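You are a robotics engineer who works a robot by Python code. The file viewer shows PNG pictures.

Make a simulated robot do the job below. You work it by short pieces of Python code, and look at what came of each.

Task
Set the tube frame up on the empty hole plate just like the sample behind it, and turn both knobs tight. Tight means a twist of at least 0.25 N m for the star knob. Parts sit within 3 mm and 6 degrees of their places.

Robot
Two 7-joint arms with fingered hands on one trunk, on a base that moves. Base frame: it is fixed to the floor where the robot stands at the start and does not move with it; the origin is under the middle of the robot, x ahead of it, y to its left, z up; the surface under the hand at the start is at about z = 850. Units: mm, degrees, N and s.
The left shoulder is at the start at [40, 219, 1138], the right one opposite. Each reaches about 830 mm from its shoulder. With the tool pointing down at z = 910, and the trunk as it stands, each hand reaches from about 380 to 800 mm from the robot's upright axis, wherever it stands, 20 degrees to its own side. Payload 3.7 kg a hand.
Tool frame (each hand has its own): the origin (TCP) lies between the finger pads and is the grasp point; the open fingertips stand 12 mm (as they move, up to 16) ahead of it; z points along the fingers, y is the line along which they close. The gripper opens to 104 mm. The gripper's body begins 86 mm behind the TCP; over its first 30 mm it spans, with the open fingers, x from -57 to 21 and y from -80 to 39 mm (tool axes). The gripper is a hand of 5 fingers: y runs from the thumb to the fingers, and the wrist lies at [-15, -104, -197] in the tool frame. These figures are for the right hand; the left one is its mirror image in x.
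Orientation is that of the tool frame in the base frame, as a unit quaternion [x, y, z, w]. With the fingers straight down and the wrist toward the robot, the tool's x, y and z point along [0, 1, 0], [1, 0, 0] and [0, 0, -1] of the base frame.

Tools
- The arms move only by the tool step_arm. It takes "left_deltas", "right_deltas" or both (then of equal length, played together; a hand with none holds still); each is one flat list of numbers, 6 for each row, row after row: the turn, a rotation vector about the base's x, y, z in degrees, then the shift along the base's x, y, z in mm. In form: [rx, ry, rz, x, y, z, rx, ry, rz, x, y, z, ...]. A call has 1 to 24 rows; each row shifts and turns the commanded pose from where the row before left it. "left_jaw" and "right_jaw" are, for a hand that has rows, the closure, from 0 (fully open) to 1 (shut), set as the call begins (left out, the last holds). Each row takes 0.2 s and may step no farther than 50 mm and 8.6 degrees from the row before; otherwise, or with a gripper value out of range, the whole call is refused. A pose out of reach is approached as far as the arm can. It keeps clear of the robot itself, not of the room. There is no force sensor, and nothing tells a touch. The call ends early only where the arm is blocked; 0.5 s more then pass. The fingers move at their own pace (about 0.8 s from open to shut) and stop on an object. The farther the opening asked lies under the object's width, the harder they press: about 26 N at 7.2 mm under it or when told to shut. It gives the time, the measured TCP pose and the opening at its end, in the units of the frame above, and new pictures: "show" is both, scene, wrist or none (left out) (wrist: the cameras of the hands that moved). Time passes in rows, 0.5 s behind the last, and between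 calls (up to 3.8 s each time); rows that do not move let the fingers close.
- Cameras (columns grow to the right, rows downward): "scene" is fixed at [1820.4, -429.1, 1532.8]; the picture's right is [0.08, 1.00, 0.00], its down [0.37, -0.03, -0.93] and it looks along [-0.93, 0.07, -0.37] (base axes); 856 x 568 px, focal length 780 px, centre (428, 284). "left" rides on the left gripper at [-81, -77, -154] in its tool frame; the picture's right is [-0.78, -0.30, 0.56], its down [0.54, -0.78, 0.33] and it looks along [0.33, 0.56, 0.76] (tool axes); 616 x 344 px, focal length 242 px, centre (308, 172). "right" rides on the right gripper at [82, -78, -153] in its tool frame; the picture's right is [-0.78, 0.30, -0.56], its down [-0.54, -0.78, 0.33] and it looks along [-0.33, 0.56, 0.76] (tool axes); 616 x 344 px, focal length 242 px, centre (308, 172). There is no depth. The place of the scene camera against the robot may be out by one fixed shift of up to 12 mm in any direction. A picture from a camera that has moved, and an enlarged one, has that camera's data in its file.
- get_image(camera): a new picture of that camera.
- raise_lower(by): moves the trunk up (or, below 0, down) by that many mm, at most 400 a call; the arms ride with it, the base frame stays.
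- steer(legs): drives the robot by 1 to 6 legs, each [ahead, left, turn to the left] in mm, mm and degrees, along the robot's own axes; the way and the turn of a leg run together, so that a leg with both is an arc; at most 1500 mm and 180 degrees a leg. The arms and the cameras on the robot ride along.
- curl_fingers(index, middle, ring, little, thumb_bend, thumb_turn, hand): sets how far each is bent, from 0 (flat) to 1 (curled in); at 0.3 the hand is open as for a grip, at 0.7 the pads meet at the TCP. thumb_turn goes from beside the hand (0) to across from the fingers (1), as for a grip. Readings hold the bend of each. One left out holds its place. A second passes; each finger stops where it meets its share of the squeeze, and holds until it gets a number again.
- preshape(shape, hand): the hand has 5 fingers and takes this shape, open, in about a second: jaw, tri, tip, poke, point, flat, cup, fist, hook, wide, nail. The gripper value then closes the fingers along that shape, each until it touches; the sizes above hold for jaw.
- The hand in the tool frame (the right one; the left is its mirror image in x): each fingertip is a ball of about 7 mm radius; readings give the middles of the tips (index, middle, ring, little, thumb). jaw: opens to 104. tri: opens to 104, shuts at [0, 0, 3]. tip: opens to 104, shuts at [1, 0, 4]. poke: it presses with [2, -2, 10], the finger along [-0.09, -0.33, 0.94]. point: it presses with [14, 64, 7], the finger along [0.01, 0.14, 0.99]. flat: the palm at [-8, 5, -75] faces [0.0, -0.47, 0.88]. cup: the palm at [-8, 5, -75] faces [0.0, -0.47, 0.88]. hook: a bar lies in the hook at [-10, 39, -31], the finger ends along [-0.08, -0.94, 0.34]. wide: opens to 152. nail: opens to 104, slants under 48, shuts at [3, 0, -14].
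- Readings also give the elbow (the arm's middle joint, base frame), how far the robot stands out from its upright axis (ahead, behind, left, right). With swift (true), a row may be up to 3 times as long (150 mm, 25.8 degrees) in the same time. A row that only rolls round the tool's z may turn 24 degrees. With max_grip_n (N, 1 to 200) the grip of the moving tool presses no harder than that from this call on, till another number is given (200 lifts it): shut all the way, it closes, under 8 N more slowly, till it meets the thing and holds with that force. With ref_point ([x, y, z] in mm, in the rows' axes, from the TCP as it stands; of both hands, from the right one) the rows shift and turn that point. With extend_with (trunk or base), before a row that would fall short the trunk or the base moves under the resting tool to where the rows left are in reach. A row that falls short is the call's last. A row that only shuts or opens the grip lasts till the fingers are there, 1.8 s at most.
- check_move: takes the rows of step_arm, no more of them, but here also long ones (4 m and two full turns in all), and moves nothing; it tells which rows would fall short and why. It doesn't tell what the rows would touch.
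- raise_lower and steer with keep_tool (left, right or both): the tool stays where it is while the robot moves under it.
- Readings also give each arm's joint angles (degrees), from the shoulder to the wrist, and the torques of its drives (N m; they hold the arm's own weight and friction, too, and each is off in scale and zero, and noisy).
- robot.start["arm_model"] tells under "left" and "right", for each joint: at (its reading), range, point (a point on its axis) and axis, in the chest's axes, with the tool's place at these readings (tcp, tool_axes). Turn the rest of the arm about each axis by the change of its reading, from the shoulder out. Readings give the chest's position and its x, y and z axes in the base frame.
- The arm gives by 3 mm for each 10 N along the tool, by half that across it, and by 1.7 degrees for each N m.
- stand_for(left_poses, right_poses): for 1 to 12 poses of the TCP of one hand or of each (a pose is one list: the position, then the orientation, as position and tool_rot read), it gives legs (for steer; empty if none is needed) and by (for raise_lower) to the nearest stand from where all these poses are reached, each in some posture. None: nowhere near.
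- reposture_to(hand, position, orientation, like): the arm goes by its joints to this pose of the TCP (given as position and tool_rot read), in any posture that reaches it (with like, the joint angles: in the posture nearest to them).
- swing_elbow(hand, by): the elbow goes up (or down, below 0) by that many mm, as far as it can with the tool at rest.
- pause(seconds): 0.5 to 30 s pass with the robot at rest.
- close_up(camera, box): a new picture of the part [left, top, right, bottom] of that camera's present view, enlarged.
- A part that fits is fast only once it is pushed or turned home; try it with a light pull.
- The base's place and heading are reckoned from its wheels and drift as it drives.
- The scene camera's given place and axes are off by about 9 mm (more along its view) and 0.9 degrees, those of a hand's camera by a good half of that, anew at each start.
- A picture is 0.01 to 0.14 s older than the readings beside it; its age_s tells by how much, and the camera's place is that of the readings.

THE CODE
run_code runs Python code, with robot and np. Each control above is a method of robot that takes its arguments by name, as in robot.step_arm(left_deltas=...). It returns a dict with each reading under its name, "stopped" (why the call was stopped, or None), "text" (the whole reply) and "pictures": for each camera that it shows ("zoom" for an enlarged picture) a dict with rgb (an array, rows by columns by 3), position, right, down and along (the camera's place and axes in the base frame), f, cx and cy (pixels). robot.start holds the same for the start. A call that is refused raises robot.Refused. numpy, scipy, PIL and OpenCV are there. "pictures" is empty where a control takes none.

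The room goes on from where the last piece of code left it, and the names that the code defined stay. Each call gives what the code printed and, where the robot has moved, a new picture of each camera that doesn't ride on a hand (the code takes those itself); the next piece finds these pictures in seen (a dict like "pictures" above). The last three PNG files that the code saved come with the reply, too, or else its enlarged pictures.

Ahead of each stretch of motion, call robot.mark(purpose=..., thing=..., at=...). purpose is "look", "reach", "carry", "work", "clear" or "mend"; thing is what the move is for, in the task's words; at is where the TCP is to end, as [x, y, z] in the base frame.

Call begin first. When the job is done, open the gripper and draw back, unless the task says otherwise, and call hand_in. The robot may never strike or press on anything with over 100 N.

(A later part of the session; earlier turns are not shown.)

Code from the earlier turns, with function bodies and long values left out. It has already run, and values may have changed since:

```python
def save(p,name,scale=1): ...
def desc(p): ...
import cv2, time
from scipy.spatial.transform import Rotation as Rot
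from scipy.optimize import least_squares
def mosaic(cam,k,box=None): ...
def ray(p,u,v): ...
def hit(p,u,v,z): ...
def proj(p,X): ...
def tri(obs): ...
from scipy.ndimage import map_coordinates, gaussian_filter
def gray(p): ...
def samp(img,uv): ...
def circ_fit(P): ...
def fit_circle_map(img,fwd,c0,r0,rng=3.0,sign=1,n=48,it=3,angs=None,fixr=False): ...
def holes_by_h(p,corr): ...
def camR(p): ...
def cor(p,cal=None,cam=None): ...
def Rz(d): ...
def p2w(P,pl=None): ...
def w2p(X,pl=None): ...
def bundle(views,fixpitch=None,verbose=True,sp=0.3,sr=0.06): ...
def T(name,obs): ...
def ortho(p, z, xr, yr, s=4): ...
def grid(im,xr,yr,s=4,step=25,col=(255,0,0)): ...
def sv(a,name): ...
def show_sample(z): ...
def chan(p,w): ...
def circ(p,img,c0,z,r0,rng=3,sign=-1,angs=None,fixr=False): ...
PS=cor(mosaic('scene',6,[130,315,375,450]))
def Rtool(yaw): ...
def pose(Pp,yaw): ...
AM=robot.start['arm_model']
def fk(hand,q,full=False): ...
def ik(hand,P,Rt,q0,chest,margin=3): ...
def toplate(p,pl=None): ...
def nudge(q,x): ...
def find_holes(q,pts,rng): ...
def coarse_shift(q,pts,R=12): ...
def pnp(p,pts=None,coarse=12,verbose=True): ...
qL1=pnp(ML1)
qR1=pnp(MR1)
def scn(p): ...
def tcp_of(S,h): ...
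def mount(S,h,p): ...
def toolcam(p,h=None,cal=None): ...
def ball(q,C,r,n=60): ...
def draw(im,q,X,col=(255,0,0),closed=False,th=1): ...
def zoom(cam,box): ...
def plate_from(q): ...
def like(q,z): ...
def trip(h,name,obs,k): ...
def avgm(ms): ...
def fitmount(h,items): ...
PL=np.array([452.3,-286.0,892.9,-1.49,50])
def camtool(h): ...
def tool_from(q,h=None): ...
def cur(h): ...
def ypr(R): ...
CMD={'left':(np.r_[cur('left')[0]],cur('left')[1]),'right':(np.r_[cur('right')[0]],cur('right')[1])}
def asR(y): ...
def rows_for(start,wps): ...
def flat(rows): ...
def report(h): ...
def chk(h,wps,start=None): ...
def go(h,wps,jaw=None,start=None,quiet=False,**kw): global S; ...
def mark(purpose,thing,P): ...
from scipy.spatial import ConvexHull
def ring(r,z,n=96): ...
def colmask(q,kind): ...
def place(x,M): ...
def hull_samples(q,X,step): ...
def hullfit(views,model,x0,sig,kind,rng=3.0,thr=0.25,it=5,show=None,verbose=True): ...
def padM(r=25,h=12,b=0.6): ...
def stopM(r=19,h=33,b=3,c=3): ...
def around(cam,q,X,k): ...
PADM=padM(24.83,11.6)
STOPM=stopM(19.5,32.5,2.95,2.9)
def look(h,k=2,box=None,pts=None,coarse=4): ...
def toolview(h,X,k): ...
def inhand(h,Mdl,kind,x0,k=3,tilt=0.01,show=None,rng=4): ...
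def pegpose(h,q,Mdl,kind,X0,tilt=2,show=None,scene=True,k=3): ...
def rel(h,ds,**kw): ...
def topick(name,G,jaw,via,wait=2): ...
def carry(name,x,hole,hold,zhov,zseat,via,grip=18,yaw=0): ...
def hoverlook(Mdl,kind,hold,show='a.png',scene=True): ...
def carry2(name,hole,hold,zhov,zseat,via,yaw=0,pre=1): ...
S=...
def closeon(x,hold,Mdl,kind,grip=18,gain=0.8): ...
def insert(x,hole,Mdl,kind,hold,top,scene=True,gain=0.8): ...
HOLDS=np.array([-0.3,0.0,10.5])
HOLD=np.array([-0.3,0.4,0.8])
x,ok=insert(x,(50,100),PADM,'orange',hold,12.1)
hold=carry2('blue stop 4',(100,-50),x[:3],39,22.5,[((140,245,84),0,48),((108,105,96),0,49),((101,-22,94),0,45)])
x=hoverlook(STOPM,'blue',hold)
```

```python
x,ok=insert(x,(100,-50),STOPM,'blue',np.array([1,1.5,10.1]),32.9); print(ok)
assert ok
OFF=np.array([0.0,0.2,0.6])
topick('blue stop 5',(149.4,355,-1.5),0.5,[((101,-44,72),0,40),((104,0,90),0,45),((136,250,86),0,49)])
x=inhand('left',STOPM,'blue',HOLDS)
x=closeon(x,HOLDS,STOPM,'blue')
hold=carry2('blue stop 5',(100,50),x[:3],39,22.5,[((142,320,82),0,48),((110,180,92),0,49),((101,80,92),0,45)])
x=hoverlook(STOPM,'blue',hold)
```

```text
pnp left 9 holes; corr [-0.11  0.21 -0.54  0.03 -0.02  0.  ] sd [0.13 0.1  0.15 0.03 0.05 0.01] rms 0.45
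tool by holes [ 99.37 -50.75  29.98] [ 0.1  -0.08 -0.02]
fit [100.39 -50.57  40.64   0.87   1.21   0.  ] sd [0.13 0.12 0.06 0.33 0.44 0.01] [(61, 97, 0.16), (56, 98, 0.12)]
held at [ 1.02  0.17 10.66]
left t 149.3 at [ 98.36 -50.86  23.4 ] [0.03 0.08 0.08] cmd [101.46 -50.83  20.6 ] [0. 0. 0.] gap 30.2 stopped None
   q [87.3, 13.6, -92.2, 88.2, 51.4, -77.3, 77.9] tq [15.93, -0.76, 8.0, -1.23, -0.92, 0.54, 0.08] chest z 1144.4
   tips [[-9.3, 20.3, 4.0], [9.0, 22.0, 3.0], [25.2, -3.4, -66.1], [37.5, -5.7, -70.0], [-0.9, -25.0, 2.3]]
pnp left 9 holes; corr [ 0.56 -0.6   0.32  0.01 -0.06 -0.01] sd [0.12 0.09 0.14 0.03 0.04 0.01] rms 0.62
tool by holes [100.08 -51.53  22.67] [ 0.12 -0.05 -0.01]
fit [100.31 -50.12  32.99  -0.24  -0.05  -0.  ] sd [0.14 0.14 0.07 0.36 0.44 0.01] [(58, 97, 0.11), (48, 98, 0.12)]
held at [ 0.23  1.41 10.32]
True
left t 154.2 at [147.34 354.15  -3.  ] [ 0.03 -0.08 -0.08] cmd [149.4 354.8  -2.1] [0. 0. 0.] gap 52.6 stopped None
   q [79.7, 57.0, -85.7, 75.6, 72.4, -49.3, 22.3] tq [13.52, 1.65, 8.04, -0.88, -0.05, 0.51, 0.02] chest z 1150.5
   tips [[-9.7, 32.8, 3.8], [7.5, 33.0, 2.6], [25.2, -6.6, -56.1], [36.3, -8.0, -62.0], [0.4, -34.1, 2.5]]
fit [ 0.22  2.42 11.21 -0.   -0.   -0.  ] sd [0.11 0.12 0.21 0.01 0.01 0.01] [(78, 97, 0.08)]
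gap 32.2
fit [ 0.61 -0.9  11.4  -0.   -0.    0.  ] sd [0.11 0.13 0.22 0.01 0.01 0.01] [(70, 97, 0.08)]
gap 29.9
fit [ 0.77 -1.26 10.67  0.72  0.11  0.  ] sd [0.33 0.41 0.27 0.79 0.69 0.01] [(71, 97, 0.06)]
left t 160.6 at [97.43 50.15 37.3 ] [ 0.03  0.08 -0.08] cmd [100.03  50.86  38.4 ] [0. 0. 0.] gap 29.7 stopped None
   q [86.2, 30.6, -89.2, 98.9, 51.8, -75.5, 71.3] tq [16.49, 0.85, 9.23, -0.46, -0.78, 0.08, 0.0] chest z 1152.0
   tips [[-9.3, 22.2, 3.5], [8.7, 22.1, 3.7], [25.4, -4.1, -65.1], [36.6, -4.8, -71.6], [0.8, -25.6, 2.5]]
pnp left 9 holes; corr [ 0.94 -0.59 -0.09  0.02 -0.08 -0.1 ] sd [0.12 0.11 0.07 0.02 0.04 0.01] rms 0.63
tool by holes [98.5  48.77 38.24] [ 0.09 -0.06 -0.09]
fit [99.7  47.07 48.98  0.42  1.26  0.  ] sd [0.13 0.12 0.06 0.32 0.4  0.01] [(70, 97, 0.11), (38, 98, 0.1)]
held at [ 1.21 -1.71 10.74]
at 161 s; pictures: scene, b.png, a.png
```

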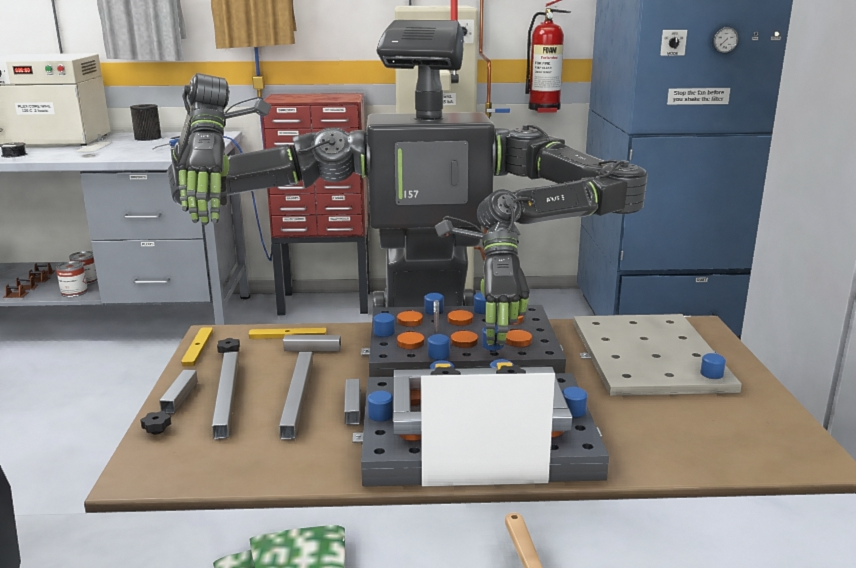

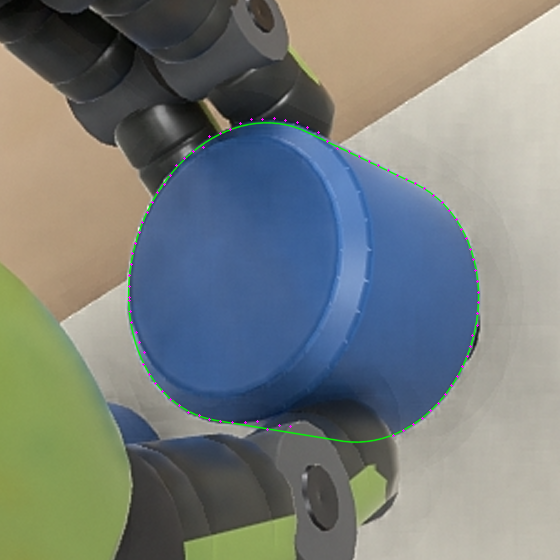

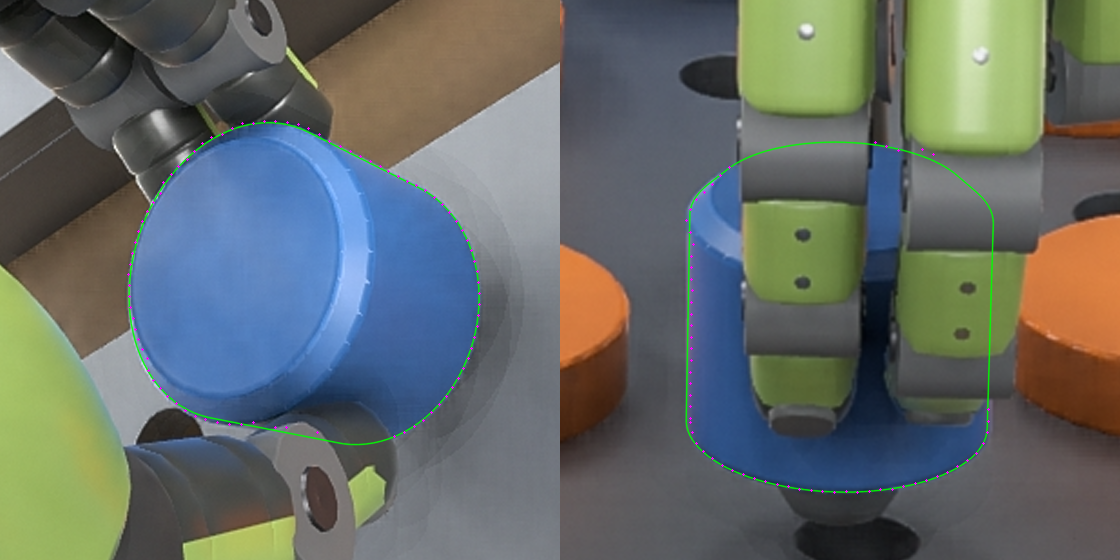

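```python
x,ok=insert(x,(100,50),STOPM,'blue',np.array([1,-1.7,10.7]),32.9,gain=0.85); print(ok)
assert ok
OFF=np.array([0.0,-0.3,0.2])
topick('blue stop 6',(149.4,431,-1.5),0.5,[((101,56,70),0,40),((108,105,84),0,45),((138,330,80),0,49)])
x=inhand('left',STOPM,'blue',HOLDS)
x=closeon(x,HOLDS,STOPM,'blue')
hold=carry2('blue stop 6',(0,150),x[:3],39,22.5,[((128,395,78),0,48),((50,250,88),0,49),((10,175,88),0,45)])
x=hoverlook(STOPM,'blue',hold)
```

```text
pnp left 8 holes; corr [ 0.72  0.56  0.38 -0.02 -0.13  0.14] sd [0.12 0.12 0.1  0.03 0.04 0.01] rms 0.81
tool by holes [99.58 52.58 31.21] [ 0.06 -0.11 -0.07]
fit [100.93  50.9   42.    -0.63   1.58   0.  ] sd [0.14 0.13 0.07 0.36 0.43 0.01] [(75, 97, 0.15), (42, 98, 0.21)]
held at [ 1.36 -1.7  10.78]
left t 163.1 at [98.98 51.89 21.5 ] [ 0.11 -0.16 -0.  ] cmd [100.99  52.82  20.22] [0. 0. 0.] gap 29.7 stopped None
   q [84.3, 31.0, -89.8, 98.5, 49.9, -73.9, 71.5] tq [14.02, 1.17, 6.7, -0.82, -0.28, -0.36, -0.08] chest z 1152.0
   tips [[-9.3, 22.2, 3.5], [9.5, 20.3, 3.8], [25.4, -4.1, -65.1], [36.6, -4.8, -71.6], [-0.7, -25.0, 3.7]]
pnp left 6 holes; corr [ 0.72  0.2  -0.36  0.04 -0.16  0.01] sd [0.14 0.22 0.11 0.07 0.05 0.02] rms 0.79
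tool by holes [99.57 52.41 22.03] [ 0.1  -0.09 -0.24]
fit [100.37  50.41  33.15  -0.26   0.55   0.  ] sd [0.13 0.12 0.06 0.32 0.39 0.01] [(69, 97, 0.15), (49, 98, 0.09)]
held at [ 0.84 -2.02 11.11]
True
left t 168.3 at [147.63 431.58  -0.5 ] [ 0.11 -0.16 -0.  ] cmd [149.4 431.3  -1.7] [0. 0. 0.] gap 52.1 stopped None
   q [75.6, 57.8, -78.5, 62.0, 82.4, -48.7, 2.3] tq [13.91, 2.49, 7.04, -0.58, 0.05, 0.43, 0.08] chest z 1156.8
   tips [[-9.1, 32.0, 4.3], [9.3, 33.3, 4.0], [25.0, -6.8, -56.1], [37.8, -9.1, -62.0], [0.7, -34.1, 3.6]]
fit [-1.36 -0.91  9.24 -0.   -0.   -0.  ] sd [0.11 0.12 0.21 0.01 0.01 0.01] [(79, 97, 0.07)]
gap 31.2
fit [-0.25  0.42 12.16 -0.   -0.   -0.  ] sd [0.11 0.13 0.22 0.01 0.01 0.01] [(72, 97, 0.09)]
gap 27.8
fit [ 0.38  1.27 11.24 -0.62  0.32  0.  ] sd [0.32 0.43 0.28 0.84 0.68 0.01] [(69, 97, 0.06)]
left t 174.9 at [ -1.95 148.2   40.4 ] [-0.05 -0.16 -0.  ] cmd [  0.42 148.33  38.4 ] [0. 0. 0.] gap 28.2 stopped None
   q [79.3, 55.2, -83.1, 125.8, 49.2, -78.7, 71.2] tq [12.15, 1.86, 8.29, -0.2, -0.79, 0.16, 0.03] chest z 1155.1
   tips [[-9.3, 20.4, 4.3], [9.0, 21.9, 4.7], [25.3, -4.5, -65.9], [37.4, -6.2, -70.0], [0.7, -26.4, 2.3]]
pnp left 10 holes; corr [ 0.78  0.13  0.04 -0.06 -0.04  0.05] sd [0.11 0.14 0.1  0.04 0.03 0.01] rms 0.45
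tool by holes [ -1.77 147.61  38.94] [ 0.08 -0.14 -0.  ]
fit [ -2.03 149.77  50.26  -0.75  -0.15   0.  ] sd [0.11 0.12 0.06 0.32 0.34 0.01] [(67, 97, 0.11), (51, 98, 0.11)]
held at [-0.25  2.13 11.32]
at 175 s; pictures: scene, b.png, a.png
```

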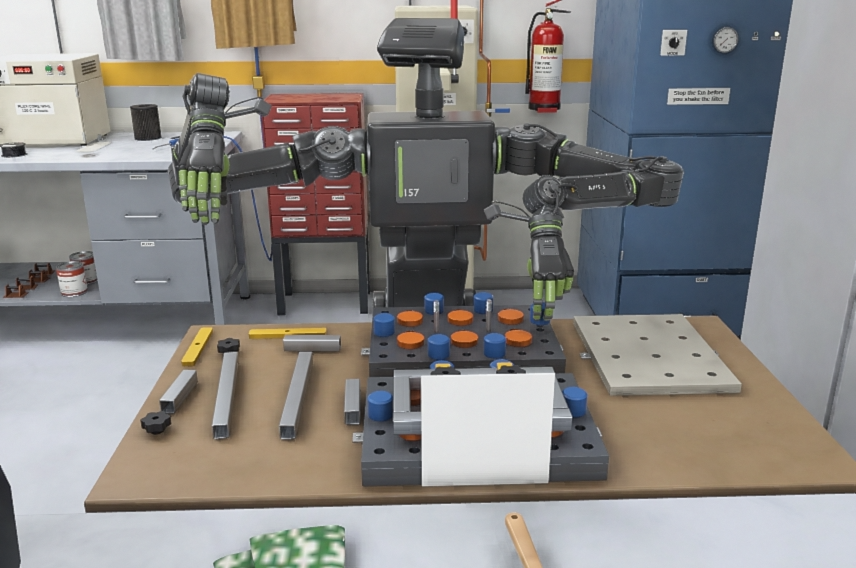

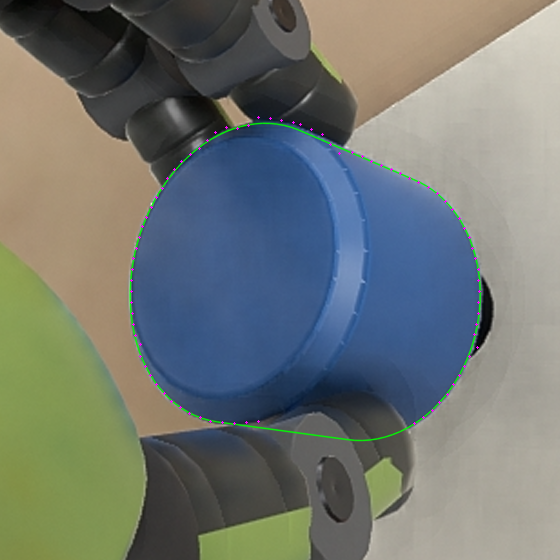

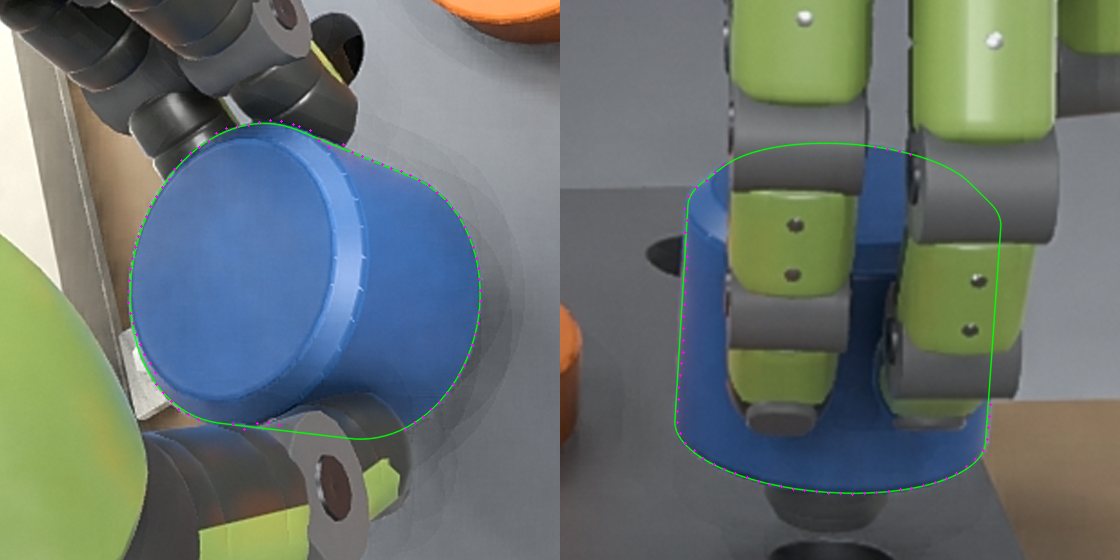

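```python
x,ok=insert(x,(0,150),STOPM,'blue',np.array([0,2,11.3]),32.9); print(ok)
assert ok
def camat(h,P,yaw):
    c,Rc=camtool(h); R=asR(yaw); q={'position':np.asarray(P)+R@c,'f':241.7,'cx':308,'cy':172}
    q['right'],q['down'],q['along']=(R@Rc).T; return q
pts=np.array([[-80,-130,37],[80,-130,37],[-80,130,37],[80,130,37],[0,-50,70],[0,50,70]])
for P in ((0,320,150),(-30,320,190),(40,330,180)):
    for yaw in (-20,-40,-60):
        print(P,yaw,proj(camat('left',P,yaw),pts).round(0).tolist())
```

```text
pnp left 9 holes; corr [ 0.66  1.3  -0.04 -0.06  0.04  0.11] sd [0.14 0.13 0.11 0.03 0.05 0.01] rms 0.3
tool by holes [  0.48 149.55  28.97] [ 0.04 -0.15  0.06]
fit [  0.36 151.61  40.6   -2.21   0.44   0.  ] sd [0.12 0.13 0.06 0.37 0.37 0.01] [(66, 97, 0.07), (34, 98, 0.21)]
held at [-0.14  2.03 11.64]
left t 176.9 at [ -0.66 148.33  21.5 ] [-0.29 -0.16 -0.  ] cmd [  1.92 148.75  20.34] [0. 0. 0.] gap 28.3 stopped None
   q [78.3, 55.2, -85.5, 124.9, 46.6, -76.2, 72.0] tq [11.26, 1.73, 7.6, -0.75, -0.88, -0.26, 0.05] chest z 1155.1
   tips [[-9.3, 20.4, 4.3], [9.0, 21.9, 4.7], [25.3, -4.5, -65.9], [37.4, -6.2, -70.0], [0.7, -26.4, 2.3]]
pnp left 10 holes; corr [1.92 0.73 0.55 0.03 0.04 0.04] sd [0.09 0.11 0.09 0.03 0.03 0.01] rms 0.42
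tool by holes [  0.51 148.83  21.69] [ 0.05 -0.16 -0.04]
fit [  0.47 150.81  33.18  -1.1    0.47  -0.  ] sd [0.11 0.12 0.06 0.33 0.35 0.01] [(64, 97, 0.1), (49, 98, 0.11)]
held at [-0.04  1.95 11.5 ]
True
(0, 320, 150) -20 [[900.0, -178.0], [585.0, -121.0], [589.0, 138.0], [419.0, 78.0], [648.0, -104.0], [553.0, 4.0]]
(0, 320, 150) -40 [[586.0, -122.0], [429.0, -64.0], [508.0, 92.0], [363.0, 88.0], [473.0, -65.0], [442.0, 8.0]]
(0, 320, 150) -60 [[430.0, -65.0], [336.0, -10.0], [437.0, 78.0], [319.0, 109.0], [368.0, -20.0], [364.0, 31.0]]
(-30, 320, 190) -20 [[765.0, -98.0], [545.0, -77.0], [537.0, 142.0], [407.0, 89.0], [585.0, -50.0], [511.0, 34.0]]
(-30, 320, 190) -40 [[542.0, -70.0], [415.0, -32.0], [474.0, 111.0], [357.0, 102.0], [448.0, -25.0], [422.0, 38.0]]
(-30, 320, 190) -60 [[415.0, -28.0], [332.0, 15.0], [416.0, 103.0], [317.0, 125.0], [360.0, 12.0], [355.0, 59.0]]
(40, 330, 180) -20 [[987.0, -150.0], [632.0, -103.0], [654.0, 169.0], [458.0, 97.0], [713.0, -79.0], [612.0, 29.0]]
(40, 330, 180) -40 [[636.0, -114.0], [464.0, -59.0], [562.0, 103.0], [400.0, 95.0], [518.0, -58.0], [489.0, 17.0]]
(40, 330, 180) -60 [[463.0, -65.0], [362.0, -11.0], [479.0, 76.0], [352.0, 108.0], [401.0, -20.0], [401.0, 31.0]]
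at 177 s; pictures: scene, a.png
```

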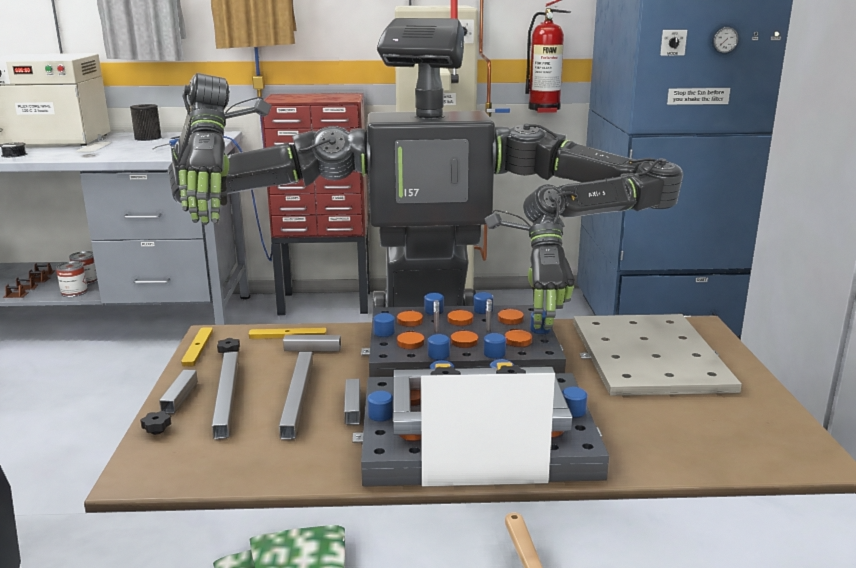

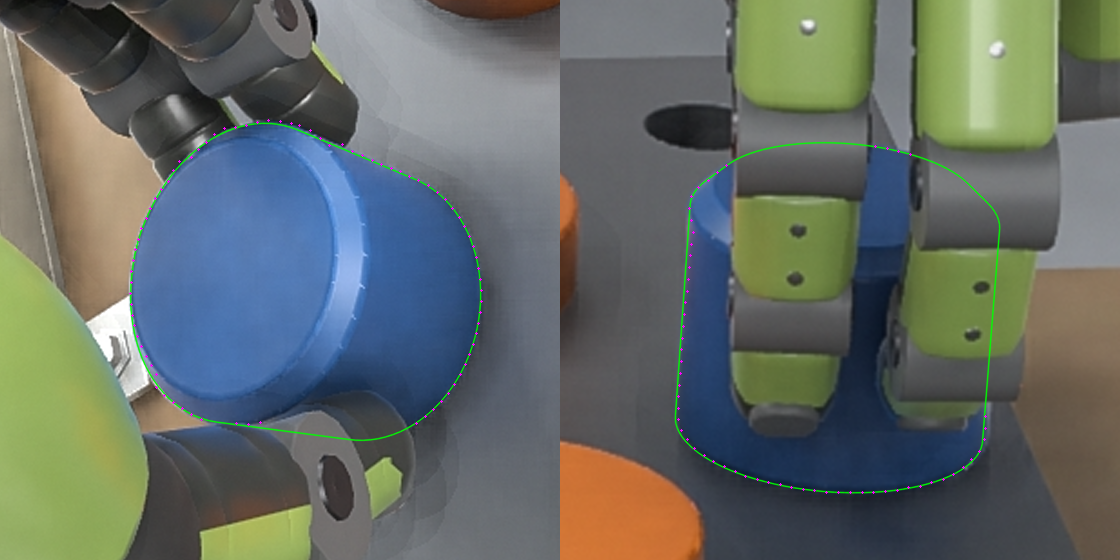

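```python
def lean(yaw,a):
    """tool orientation at this yaw, wrist leaning back toward the robot by a degrees (about the closing axis)"""
    R=Rtool(yaw); ax=R[:,1]*np.sign(R[1,1])
    return Rot.from_rotvec(-ax*np.radians(a)).as_matrix()@R
def ikm(hand,Pp,Rp,stand,q0=None):
    # stand: chest x,y in the plate frame, chest z in base, heading
    m=AM[hand]; rg=np.array(m['range']); B=Rz(stand[3]).T
    Pc=B@(np.asarray(Pp,float)+[0,0,PL[2]]-np.array(stand[:3])); Rc=B@asR(Rp)
    q0=np.array([85,30,-85,100,55,-85,70.]) if q0 is None else q0
    def r(q):
        p,R=fk(hand,q); mg=np.minimum(q-rg[:,0],rg[:,1]-q)
        return np.r_[p-Pc,Rot.from_matrix(R@Rc.T).as_rotvec()*200,(q-q0)*0.001,np.maximum(0,20-mg)*0.03]
    s=least_squares(r,q0,bounds=(rg[:,0],rg[:,1]),max_nfev=80)
    mg=np.minimum(s.x-rg[:,0],rg[:,1]-s.x)
    return s.x,np.linalg.norm(s.fun[:6]),mg.min(),int(mg.argmin())+1
tasks=[('right','A pick',(171,-295,-24),-90),('right','B pick',(167,-418,-24),-82.6),('right','near long',(-67.5,0,30),0),('right','near long hi',(-67.5,0,100),0),('right','far long',(67.5,0,30),0),
 ('right','s3 pick',(-20,-258,-24),-3),('right','s3 place',(-32,-117.5,30),90),
 ('right','s2 pick -',(128,-496,-24),-96),('right','s2 pick +',(128,-496,-24),84),('right','mid +',(-32,0,30),90),('right','mid -',(-32,0,30),-90),
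 ('left','s1 pick',(171,-201,-22),lean(-88,12)),('left','s1 pick0',(171,-201,-22),-88),('left','s1 place',(-35,117.5,30),lean(-90,12)),('left','s3 pick',(-20,-258,-24),-3),('right','s1 pick',(171,-201,-22),-88),
 ('right','bar1',(-87,-345,-30),0),('right','bar2',(-36,-516,-30),90),('right','barL',(0,50,80),90),('right','knob2',(277,-504,-18),-20),('right','knobL',(0,50,90),0)]
ch=w2p(np.array(S['chest position'])); print(ch,S['chest axes'])
for dx,dy,z in ((0,0,1155),(45,0,1155),(45,-60,1155),(60,0,1210)):
    st=(ch[0]+dx,ch[1]+dy,z,1.15); print('--- stand',dx,dy,z)
    for h,n,P_,R_ in tasks:
        q_,e,mg,j=ikm(h,P_,R_,st); print(' ',h[0],n.ljust(12),q_.round(0),'err %.1f margin %.0f j%d'%(e,mg,j))
```

```text
[-454.52  -47.43  262.2 ] [[1.0, 0.0061, -0.0013], [-0.006, 1.0, 0.0009], [0.0013, -0.0009, 1.0]]
--- stand 0 0 1155
  r A pick       [  87.   15. -105.   45.   68.  -96.  123.] err 0.0 margin 19 j6
  r B pick       [ 79.  33. -86.  55.  48. -94. 107.] err 0.0 margin 21 j6
  r near long    [ 91.  11. -98. 118.  52. -95. 110.] err 0.0 margin 20 j6
  r near long hi [102.  11. -93. 119.  65. -95. 108.] err 0.0 margin 20 j6
  r far long     [ 82.  12. -87.  93.  46. -86.  83.] err 0.0 margin 29 j6
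  r s3 pick      [ 72.  62. -89. 129.  37. -74.  79.] err 0.0 margin 15 j4
  r s3 place     [ 75.  45. -77. 106.  99. -63. -33.] err 0.0 margin 38 j4
  r s2 pick -    [ 81.  41. -91.  56.  54. -95. 114.] err 0.0 margin 20 j6
  r s2 pick +    [  80.   36.  -87.    8.  125.  -92. -113.] err 23.5 margin 6 j4
  r mid +        [ 72.  24. -73.  99.  87. -66. -20.] err 0.0 margin 45 j4
  r mid -        [ 111.  -18. -125.   71.  117.  -97.  166.] err 0.0 margin 5 j2
  l s1 pick      [ 80. -23. -90.   8. 116. -53. -74.] err 13.5 margin 0 j2
  l s1 pick0     [ 80. -22. -81.   8. 111. -58. -70.] err 38.1 margin 1 j2
  l s1 place     [ 69.  59. -71. 115.  97. -60. -46.] err 0.0 margin 29 j4
  l s3 pick      [ 73. -19. -90.  72.  36. -89.  88.] err 0.0 margin 4 j2
  r s1 pick      [  86.    1. -108.   34.   72.  -98.  124.] err 0.0 margin 17 j6
  r bar1         [ 71.  87. -95. 138.  35. -57.  70.] err 0.0 margin 6 j4
  r bar2         [  61.   73.  -69.   64.  122.  -88. -102.] err 0.0 margin 27 j6
  r barL         [ 80.  14. -73.  86.  92. -68. -21.] err 0.0 margin 37 j2
  r knob2        [ 80.  25. -74.   8.  74. -43.   5.] err 14.5 margin 6 j4
  r knobL        [ 92.   4. -88.  98.  56. -95.  94.] err 0.0 margin 20 j6
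--- stand 45 0 1155
  r A pick       [  93.   22. -115.   65.   77.  -95.  135.] err 0.0 margin 20 j6
  r B pick       [ 83.  41. -96.  72.  55. -95. 117.] err 0.0 margin 20 j6
  r near long    [  97.    6. -103.  125.   57.  -95.  122.] err 0.0 margin 19 j4
  r near long hi [107.   8. -96. 125.  70. -95. 118.] err 0.0 margin 19 j4
  r far long     [ 83.  13. -89. 102.  46. -91.  90.] err 0.0 margin 24 j6
  r s3 pick      [ 70.  66. -91. 138.  34. -77.  84.] err 0.0 margin 6 j4
  r s3 place     [ 71.  48. -74. 117.  95. -63. -25.] err 0.0 margin 27 j4
  r s2 pick -    [  87.   50. -102.   73.   61.  -95.  123.] err 0.0 margin 20 j6
  r s2 pick +    [  77.   43.  -75.   17.  116.  -95. -110.] err 0.0 margin 15 j4
  r mid +        [ 72.  27. -75. 109.  83. -64. -11.] err 0.0 margin 35 j4
  r mid -        [ 119.  -21. -128.   81.  126.  -89.  171.] err 0.0 margin 1 j7
  l s1 pick      [ 79. -11. -88.  37. 101. -50. -53.] err 0.0 margin 12 j2
  l s1 pick0     [ 81. -23. -90.   8. 119. -63. -68.] err 10.2 margin 0 j2
  l s1 place     [ 75.  65. -80. 125.  96. -54. -41.] err 0.0 margin 19 j4
  l s3 pick      [ 71. -20. -91.  81.  35. -95.  93.] err 0.0 margin 3 j2
  r s1 pick      [  93.    9. -115.   58.   81.  -98.  138.] err 0.0 margin 17 j6
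  r bar1         [-23. 108. -14. 144.  21. -46.  95.] err 4.4 margin 0 j4
  r bar2         [  62.   82.  -76.   76.  127.  -82. -103.] err 0.0 margin 33 j6
  r barL         [ 76.  16. -71.  97.  86. -70. -12.] err 0.0 margin 39 j2
  r knob2        [ 77.  41. -77.  38.  67. -50.  24.] err 0.0 margin 36 j4
  r knobL        [ 98.   3. -92. 106.  61. -95. 104.] err 0.0 margin 20 j6
--- stand 45 -60 1155
  r A pick       [  92.   14. -114.   61.   79.  -98.  138.] err 0.0 margin 17 j6
  r B pick       [  89.   34. -106.   73.   63.  -95.  125.] err 0.0 margin 20 j6
  r near long    [  96.   -4. -101.  114.   59.  -95.  121.] err 0.0 margin 19 j2
  r near long hi [107.  -3. -95. 114.  70. -95. 118.] err 0.0 margin 20 j6
  r far long     [ 83.   2. -89.  92.  46. -91.  90.] err 0.0 margin 24 j6
  r s3 pick      [ 70.  52. -90. 137.  33. -88.  91.] err 0.0 margin 7 j4
  r s3 place     [ 70.  37. -74. 114.  88. -64. -17.] err 0.0 margin 30 j4
  r s2 pick -    [  93.   44. -112.   77.   69.  -95.  132.] err 0.0 margin 20 j6
  r s2 pick +    [ 70.  51. -68.  46. 114. -87. -92.] err 0.0 margin 28 j6
  r mid +        [ 73.  17. -77. 102.  80. -64.  -7.] err 0.0 margin 40 j2
  r mid -        [ 102.  -23. -111.   65.  109. -108.  172.] err 8.3 margin 0 j2
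  l s1 pick      [ 74.   1. -76.  52.  87. -56. -50.] err 0.0 margin 24 j2
  l s1 pick0     [ 80.  -9. -86.  27. 113. -64. -63.] err 0.0 margin 14 j2
  l s1 place     [ 73.  74. -79. 121. 105. -56. -55.] err 0.0 margin 23 j4
  l s3 pick      [ 75.  -9. -94.  95.  39. -96.  99.] err 0.0 margin 14 j2
  r s1 pick      [  90.   -1. -114.   48.   81. -100.  138.] err 0.0 margin 15 j6
  r bar1         [ -0.  59. -16. 144.  32. -84.  52.] err 19.9 margin 0 j4
  r bar2         [ 64.  83. -79.  88. 126. -74. -93.] err 0.0 margin 38 j5
  r barL         [ 79.   6. -73.  88.  85. -68. -10.] err 0.0 margin 29 j2
  r knob2        [ 77.  41. -81.  50.  61. -53.  38.] err 0.0 margin 48 j4
  r knobL        [ 97.  -8. -92.  94.  61. -95. 102.] err 0.0 margin 15 j2
--- stand 60 0 1210
  r A pick       [  82.   24. -105.   66.   65.  -97.  137.] err 0.0 margin 18 j6
  r B pick       [ 71.  42. -86.  73.  46. -95. 118.] err 0.0 margin 20 j6
  r near long    [  91.    4. -110.  125.   49.  -95.  127.] err 0.0 margin 19 j4
  r near long hi [ 101.    5. -102.  127.   61.  -95.  125.] err 0.0 margin 17 j4
  r far long     [ 79.  13. -95. 103.  41. -88.  95.] err 0.0 margin 27 j6
  r s3 pick      [ 62.  65. -96. 135.  21. -74.  89.] err 0.0 margin 9 j4
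  r s3 place     [ 64.  49. -77. 118.  88. -58. -26.] err 0.0 margin 26 j4
  r s2 pick -    [ 72.  50. -89.  73.  52. -95. 124.] err 0.0 margin 20 j6
  r s2 pick +    [  69.   44.  -70.   20.  115.  -91. -112.] err 0.0 margin 18 j4
  r mid +        [ 70.  28. -84. 110.  78. -56. -10.] err 0.0 margin 34 j4
  r mid -        [ 113.  -23. -132.   82.  125.  -84.  172.] err 8.6 margin 0 j7
  l s1 pick      [ 73. -10. -88.  39.  96. -46. -53.] err 0.0 margin 13 j2
  l s1 pick0     [ 75. -23. -90.   8. 117. -59. -71.] err 8.2 margin 0 j2
  l s1 place     [ 66.  66. -82. 125.  88. -48. -42.] err 0.0 margin 19 j4
  l s3 pick      [ 58. -19. -90.  79.  21. -95.  90.] err 0.0 margin 4 j2
  r s1 pick      [  81.   11. -103.   59.   66. -101.  140.] err 0.0 margin 14 j6
  r bar1         [  61.   90. -105.  141.   12.  -53.   84.] err 0.0 margin 3 j4
  r bar2         [  54.   81.  -76.   75.  129.  -75. -109.] err 0.0 margin 35 j5
  r barL         [ 73.  18. -77. 100.  82. -64. -11.] err 0.0 margin 41 j2
  r knob2        [ 71.  42. -79.  41.  66. -44.  27.] err 0.0 margin 39 j4
  r knobL        [ 91.   2. -97. 109.  54. -95. 108.] err 0.0 margin 20 j6
at 177 s; pictures: none, as the robot has not moved
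```

```python
PARK=np.array([-40,290,200.])
mark('clear','blue stop 6',PARK)
P0=CMD['left'][0]
go('left',['w','w',(P0+[0,0,22],0,22),(P0+[-3,12,70],0,48),(PARK+[5,-20,-18],-18,48),(PARK,-22,25)],jaw=0.55)
mark('reach','long tube',(171,-295,-22))
S=robot.preshape(shape='tri',hand='right'); report('right')
qL,P,R=look('left',3); save(qL,'a.png')
```

```text
left t 181.1 at [-42.96 290.08 198.5 ] [-22.18  -0.16   0.03] cmd [-40. 290. 200.] [-22.   0.   0.] gap 46.6 stopped None
   q [94.2, 80.6, -68.0, 115.5, 94.2, -76.9, 12.8] tq [6.81, -0.47, 7.0, -2.04, -0.08, 0.46, 0.12] chest z 1157.9
   tips [[-8.7, 31.3, 3.5], [9.1, 31.2, 4.0], [25.5, -6.3, -55.5], [36.0, -8.2, -62.6], [-0.3, -31.8, 2.5]]
right t 182.0 at [ -51.44 -452.99  233.3 ] [ 1.81 -0.    0.16] cmd [ -51.72 -453.6   233.3 ] [1.73 0.16 0.17] gap 101.9 stopped None
   q [40.5, 76.4, 3.6, 114.1, 80.4, -102.0, 23.1] tq [10.6, 8.48, 3.25, -0.52, -0.25, 0.67, -0.03] chest z 1157.9
   tips [[8.4, 57.9, 3.0], [-9.4, 58.5, 4.6], [-25.1, -7.3, -51.5], [-36.9, -9.2, -57.0], [-0.1, -59.2, 1.8]]
pnp left 18 holes; corr [ 1.88  1.13 -0.38  0.02  0.01  0.11] sd [0.22 0.25 0.26 0.04 0.03 0.01] rms 0.31
tool by holes [-40.93 291.29 199.56] [-22.13  -0.12  -0.02]
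at 182 s; pictures: scene, a.png
```

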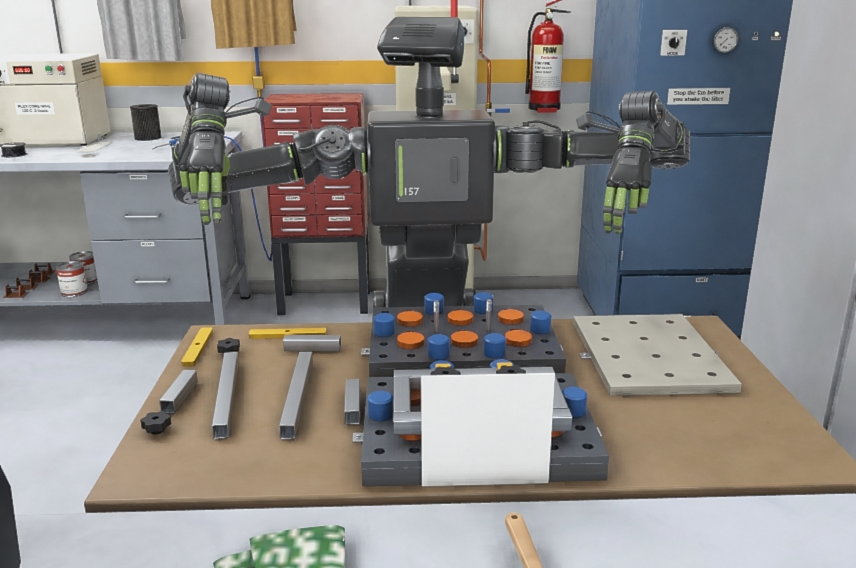

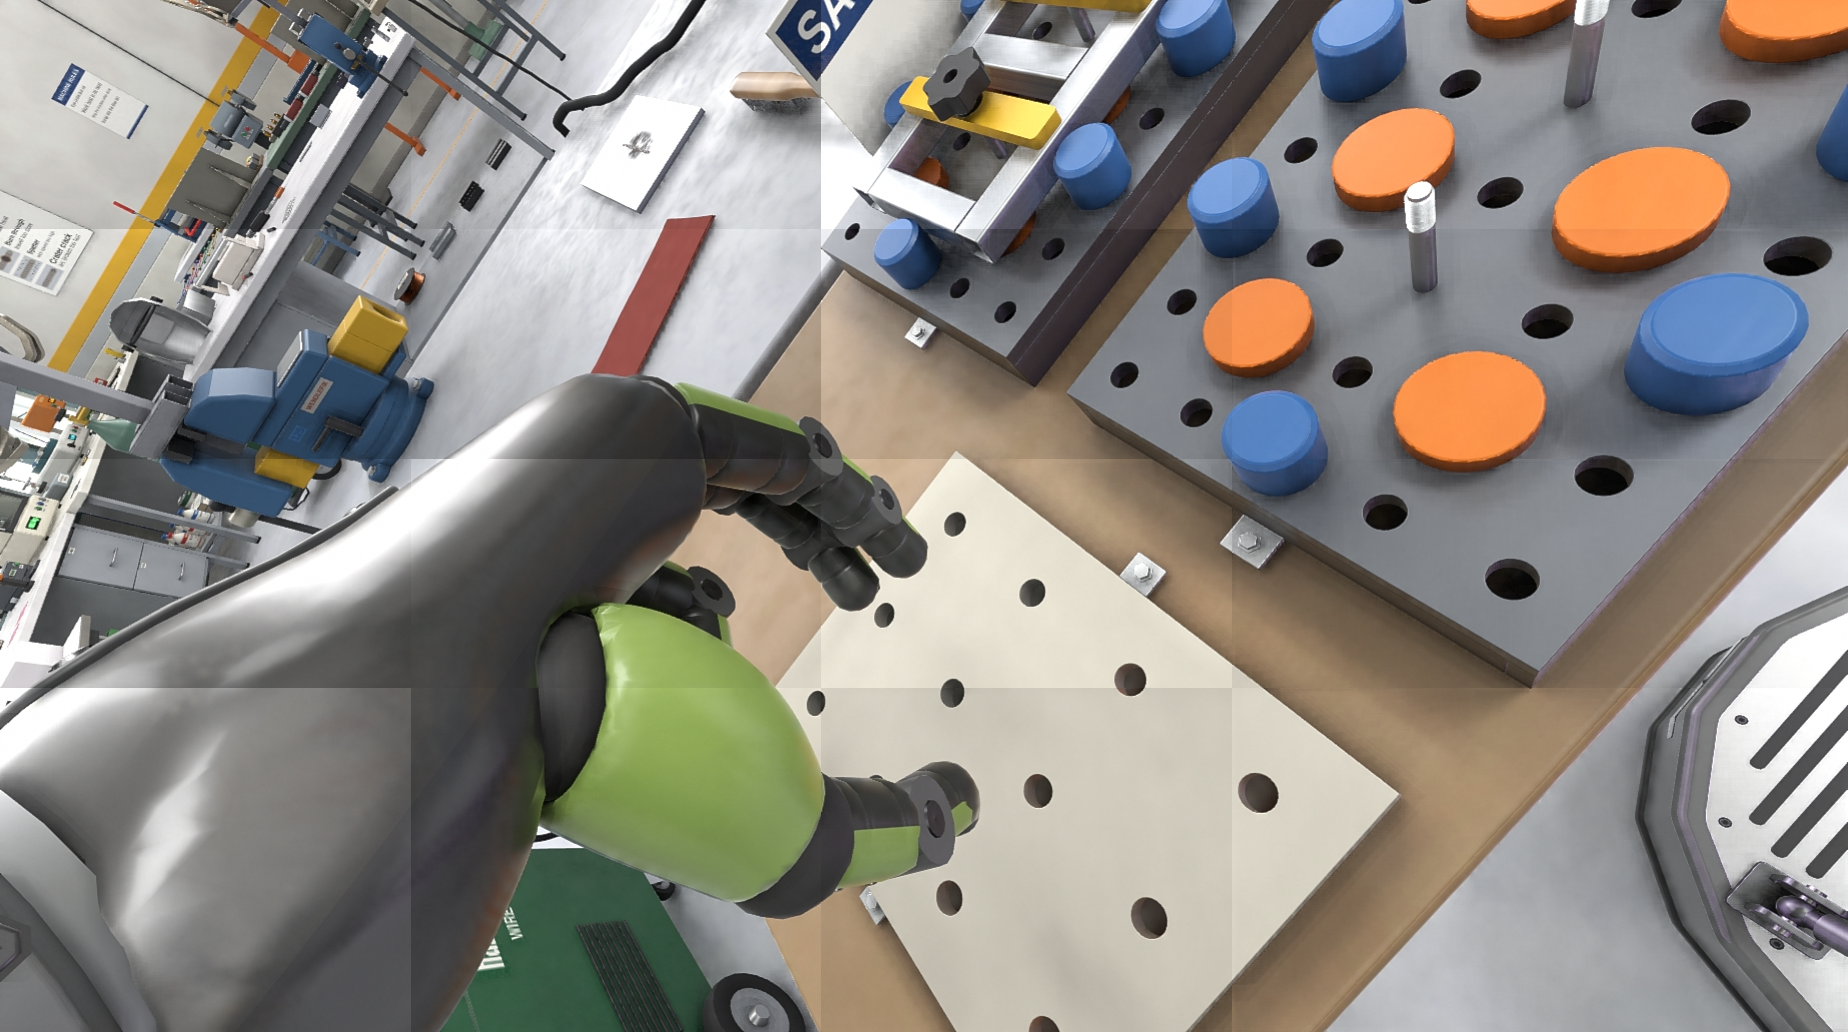

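```python
def tubeM(L,w=25.,rho=1.5,n=5,nl=2):
    a=np.linspace(0,np.pi/2,n); cs=[]
    for k,(sy,sz) in enumerate(((1,1),(-1,1),(-1,-1),(1,-1))):
        for t in a: cs.append([sy*(w/2-rho+rho*np.cos(t)),sz*(w/2-rho+rho*np.sin(t))])
    cs=np.array(cs)
    return np.vstack([np.c_[np.full(len(cs),s*L/2),cs] for s in (-1,1)])
def rgbedge(q):
    if 'lrgb' not in q: q['lrgb']=[gaussian_filter(np.log(q['rgb'][...,c].astype(float)+25),0.7) for c in range(3)]
    return q['lrgb']
def boxfit(views,model,x0,sig,rng=2.5,it=5,thr=0.12,show=None,verbose=True,step=1.5,skip=None,extra=None,rmin=0.9):
    """outline (and extra inner edges) against any colour change"""
    x=np.array(x0,float); x0=x.copy(); sig=np.array(sig,float)
    for k in range(it):
        X=model(x); data=[]
        for vi,q in enumerate(views):
            ch=rgbedge(q); H,W=ch[0].shape
            uvX=proj(q,X); v=ConvexHull(uvX).vertices
            segs=list(zip(v,np.roll(v,-1)))+(extra(q,X) if extra else [])
            A=[];B=[];Tt=[]
            for a,b in segs:
                Lm=np.linalg.norm(X[a]-X[b]); m=int(Lm/step)
                if m<2: continue
                st=(np.arange(m)+0.5)/m
                if m>40: st=(np.arange(m//2)+0.5)/(m//2)
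                A+=[a]*len(st);B+=[b]*len(st);Tt+=list(st)
            a=np.array(A);b=np.array(B);t=np.array(Tt)[:,None]
            P3=X[a]*(1-t)+X[b]*t; uv=proj(q,P3)
            d=proj(q,P3+(X[b]-X[a])*0.001)-uv; d/=np.linalg.norm(d,axis=1)[:,None]; n=np.c_[d[:,1],-d[:,0]]
            rayv=P3-q['position']; rayv/=np.linalg.norm(rayv,axis=1)[:,None]
            nv=np.cross(X[b]-X[a],rayv); nv/=np.linalg.norm(nv,axis=1)[:,None]
            ppm=np.abs(((proj(q,P3+nv)-uv)*n).sum(1))
            rr=np.linspace(-rng,rng,41)
            pts=uv[:,None]+n[:,None]*(rr[None,:]*ppm[:,None])[...,None]
            gs=[np.gradient(gaussian_filter(np.mean([samp(c,pts+d[:,None]*s) for s in (-1.5,0,1.5)],0),[0,max(0.6,0.12*40/(2*rng))]),axis=1)/(rr[1]-rr[0]) for c in ch]
            gm=(gs[0]+gs[1]+gs[2])/3
            g=np.sqrt(gm**2+9*sum((gg-gm)**2 for gg in gs)/3)
            gw=g*np.exp(-0.5*(rr/(rng*0.9))**2)
            idx=gw[:,1:-1].argmax(1)+1; ii=np.arange(len(idx)); g0,g1,g2=g[ii,idx-1],g[ii,idx],g[ii,idx+1]
            off=rr[idx]+np.clip(0.5*(g0-g2)/(g0-2*g1+g2-1e-9),-1,1)*(rr[1]-rr[0])
            E=uv+n*(off*ppm)[:,None]
            ok=(g1>thr)&(idx>1)&(idx<39)&(E[:,0]>3)&(E[:,0]<W-3)&(E[:,1]>3)&(E[:,1]<H-3)&((P3-q['position'])@q['along']>20)
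            if skip: ok&=~skip(vi,q,P3,E)
            data.append((q,a[ok],b[ok],t[ok],n[ok],E[ok],ppm[ok],len(ok)))
        def res(x,split=False):
            X=model(x); o=[(((proj(q,X[a]*(1-t)+X[b]*t)-E)*n).sum(1)/ppm) for q,a,b,t,n,E,ppm,_ in data]
            return o if split else np.concatenate(o)
        sc=max(0.25,rng*0.3)
        for _ in range(4):
            w=1/np.sqrt(1+(res(x)/sc)**2)**1.5
            s=least_squares(lambda x:np.r_[res(x)*w/0.5,(x-x0)/sig],x); x=s.x
        rng=max(rmin,rng*0.7)
    sd=np.sqrt(np.diag(np.linalg.inv(s.jac.T@s.jac)))
    if verbose: print('fit',x,'sd',sd,[(int((np.abs(r)<0.35).sum()),d[-1]) for r,d in zip(res(x,True),data)])
    if show:
        ims=[]
        for d in data:
            q=d[0]; X=model(x); uv=proj(q,X); H,W=q['rgb'].shape[:2]
            uc=np.clip(uv,0,[W,H]); c=(uc.max(0)+uc.min(0))/2; hw=max(np.ptp(uc,axis=0).max()*0.6,30); N=760 if len(views)<3 else 600; k=N/(2*hw)
            A=np.array([[k,0,N/2-k*(c[0]-0.5)-0.5],[0,k,N/2-k*(c[1]-0.5)-0.5]])
            im=cv2.warpAffine(np.ascontiguousarray(q['rgb']),A,(N,N),flags=cv2.INTER_CUBIC)
            hv=(uv[ConvexHull(uv).vertices]-c)*k+N/2-0.5
            cv2.polylines(im,[np.round(hv*16).astype(np.int32)],True,(0,255,0),1,cv2.LINE_AA,4)
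            for e in (d[5]-c)*k+N/2: cv2.circle(im,(int(e[0]),int(e[1])),1,(255,0,255),-1)
            ims.append(im)
        sv(np.hstack(ims),show)
    return x
sP=scn(PS)
TUB={}
for n,(cx,cy,yaw,L) in {'A':(171,-295.4,0,260),'B':(166.7,-417.8,7.4,260),'s1':(207.3,-199.4,2.2,109),'s2':(160.5,-499.6,-5.8,109),'s3':(-20,-290,86.8,109)}.items():
    vs=[sP,qL1] if n not in ('s2',) else [sP]
    print(n); TUB[n]=boxfit(vs+[qR1]*(n in('s2',)),lambda x:place(x,tubeM(x[6],x[7])),[cx,cy,-29.8,0,0,yaw,L,25],[3,3,0.3 if n=='s2' else 1,.01,.01,2,2,.5],show={'A':'a.png','s1':'b.png','s3':'c.png'}.get(n))
```

```text
A
fit [ 171.07 -296.09  -28.95    0.      0.     -0.17  258.53   24.3 ] sd [0.09 0.04 0.09 0.01 0.01 0.02 0.2  0.06] [(213, 228), (145, 228)]
B
fit [ 165.83 -418.62  -29.34    0.     -0.      7.58  259.94   24.12] sd [0.2  0.07 0.12 0.01 0.01 0.03 0.47 0.05] [(203, 228), (170, 228)]
s1
fit [ 207.43 -199.95  -28.94   -0.     -0.      2.11  107.75   24.47] sd [0.1  0.05 0.09 0.01 0.01 0.07 0.22 0.09] [(121, 126), (101, 126)]
s2
fit [ 160.5  -500.23  -29.07    0.      0.     -6.39  108.04   24.32] sd [0.11 0.06 0.09 0.01 0.01 0.08 0.23 0.08] [(122, 128), (84, 128)]
s3
fit [ -21.66 -290.86  -29.39   -0.      0.     86.99  107.63   24.57] sd [0.07 0.07 0.09 0.01 0.01 0.11 0.14 0.1 ] [(101, 126), (95, 126)]
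at 182 s; pictures: a.png, b.png, c.png
```

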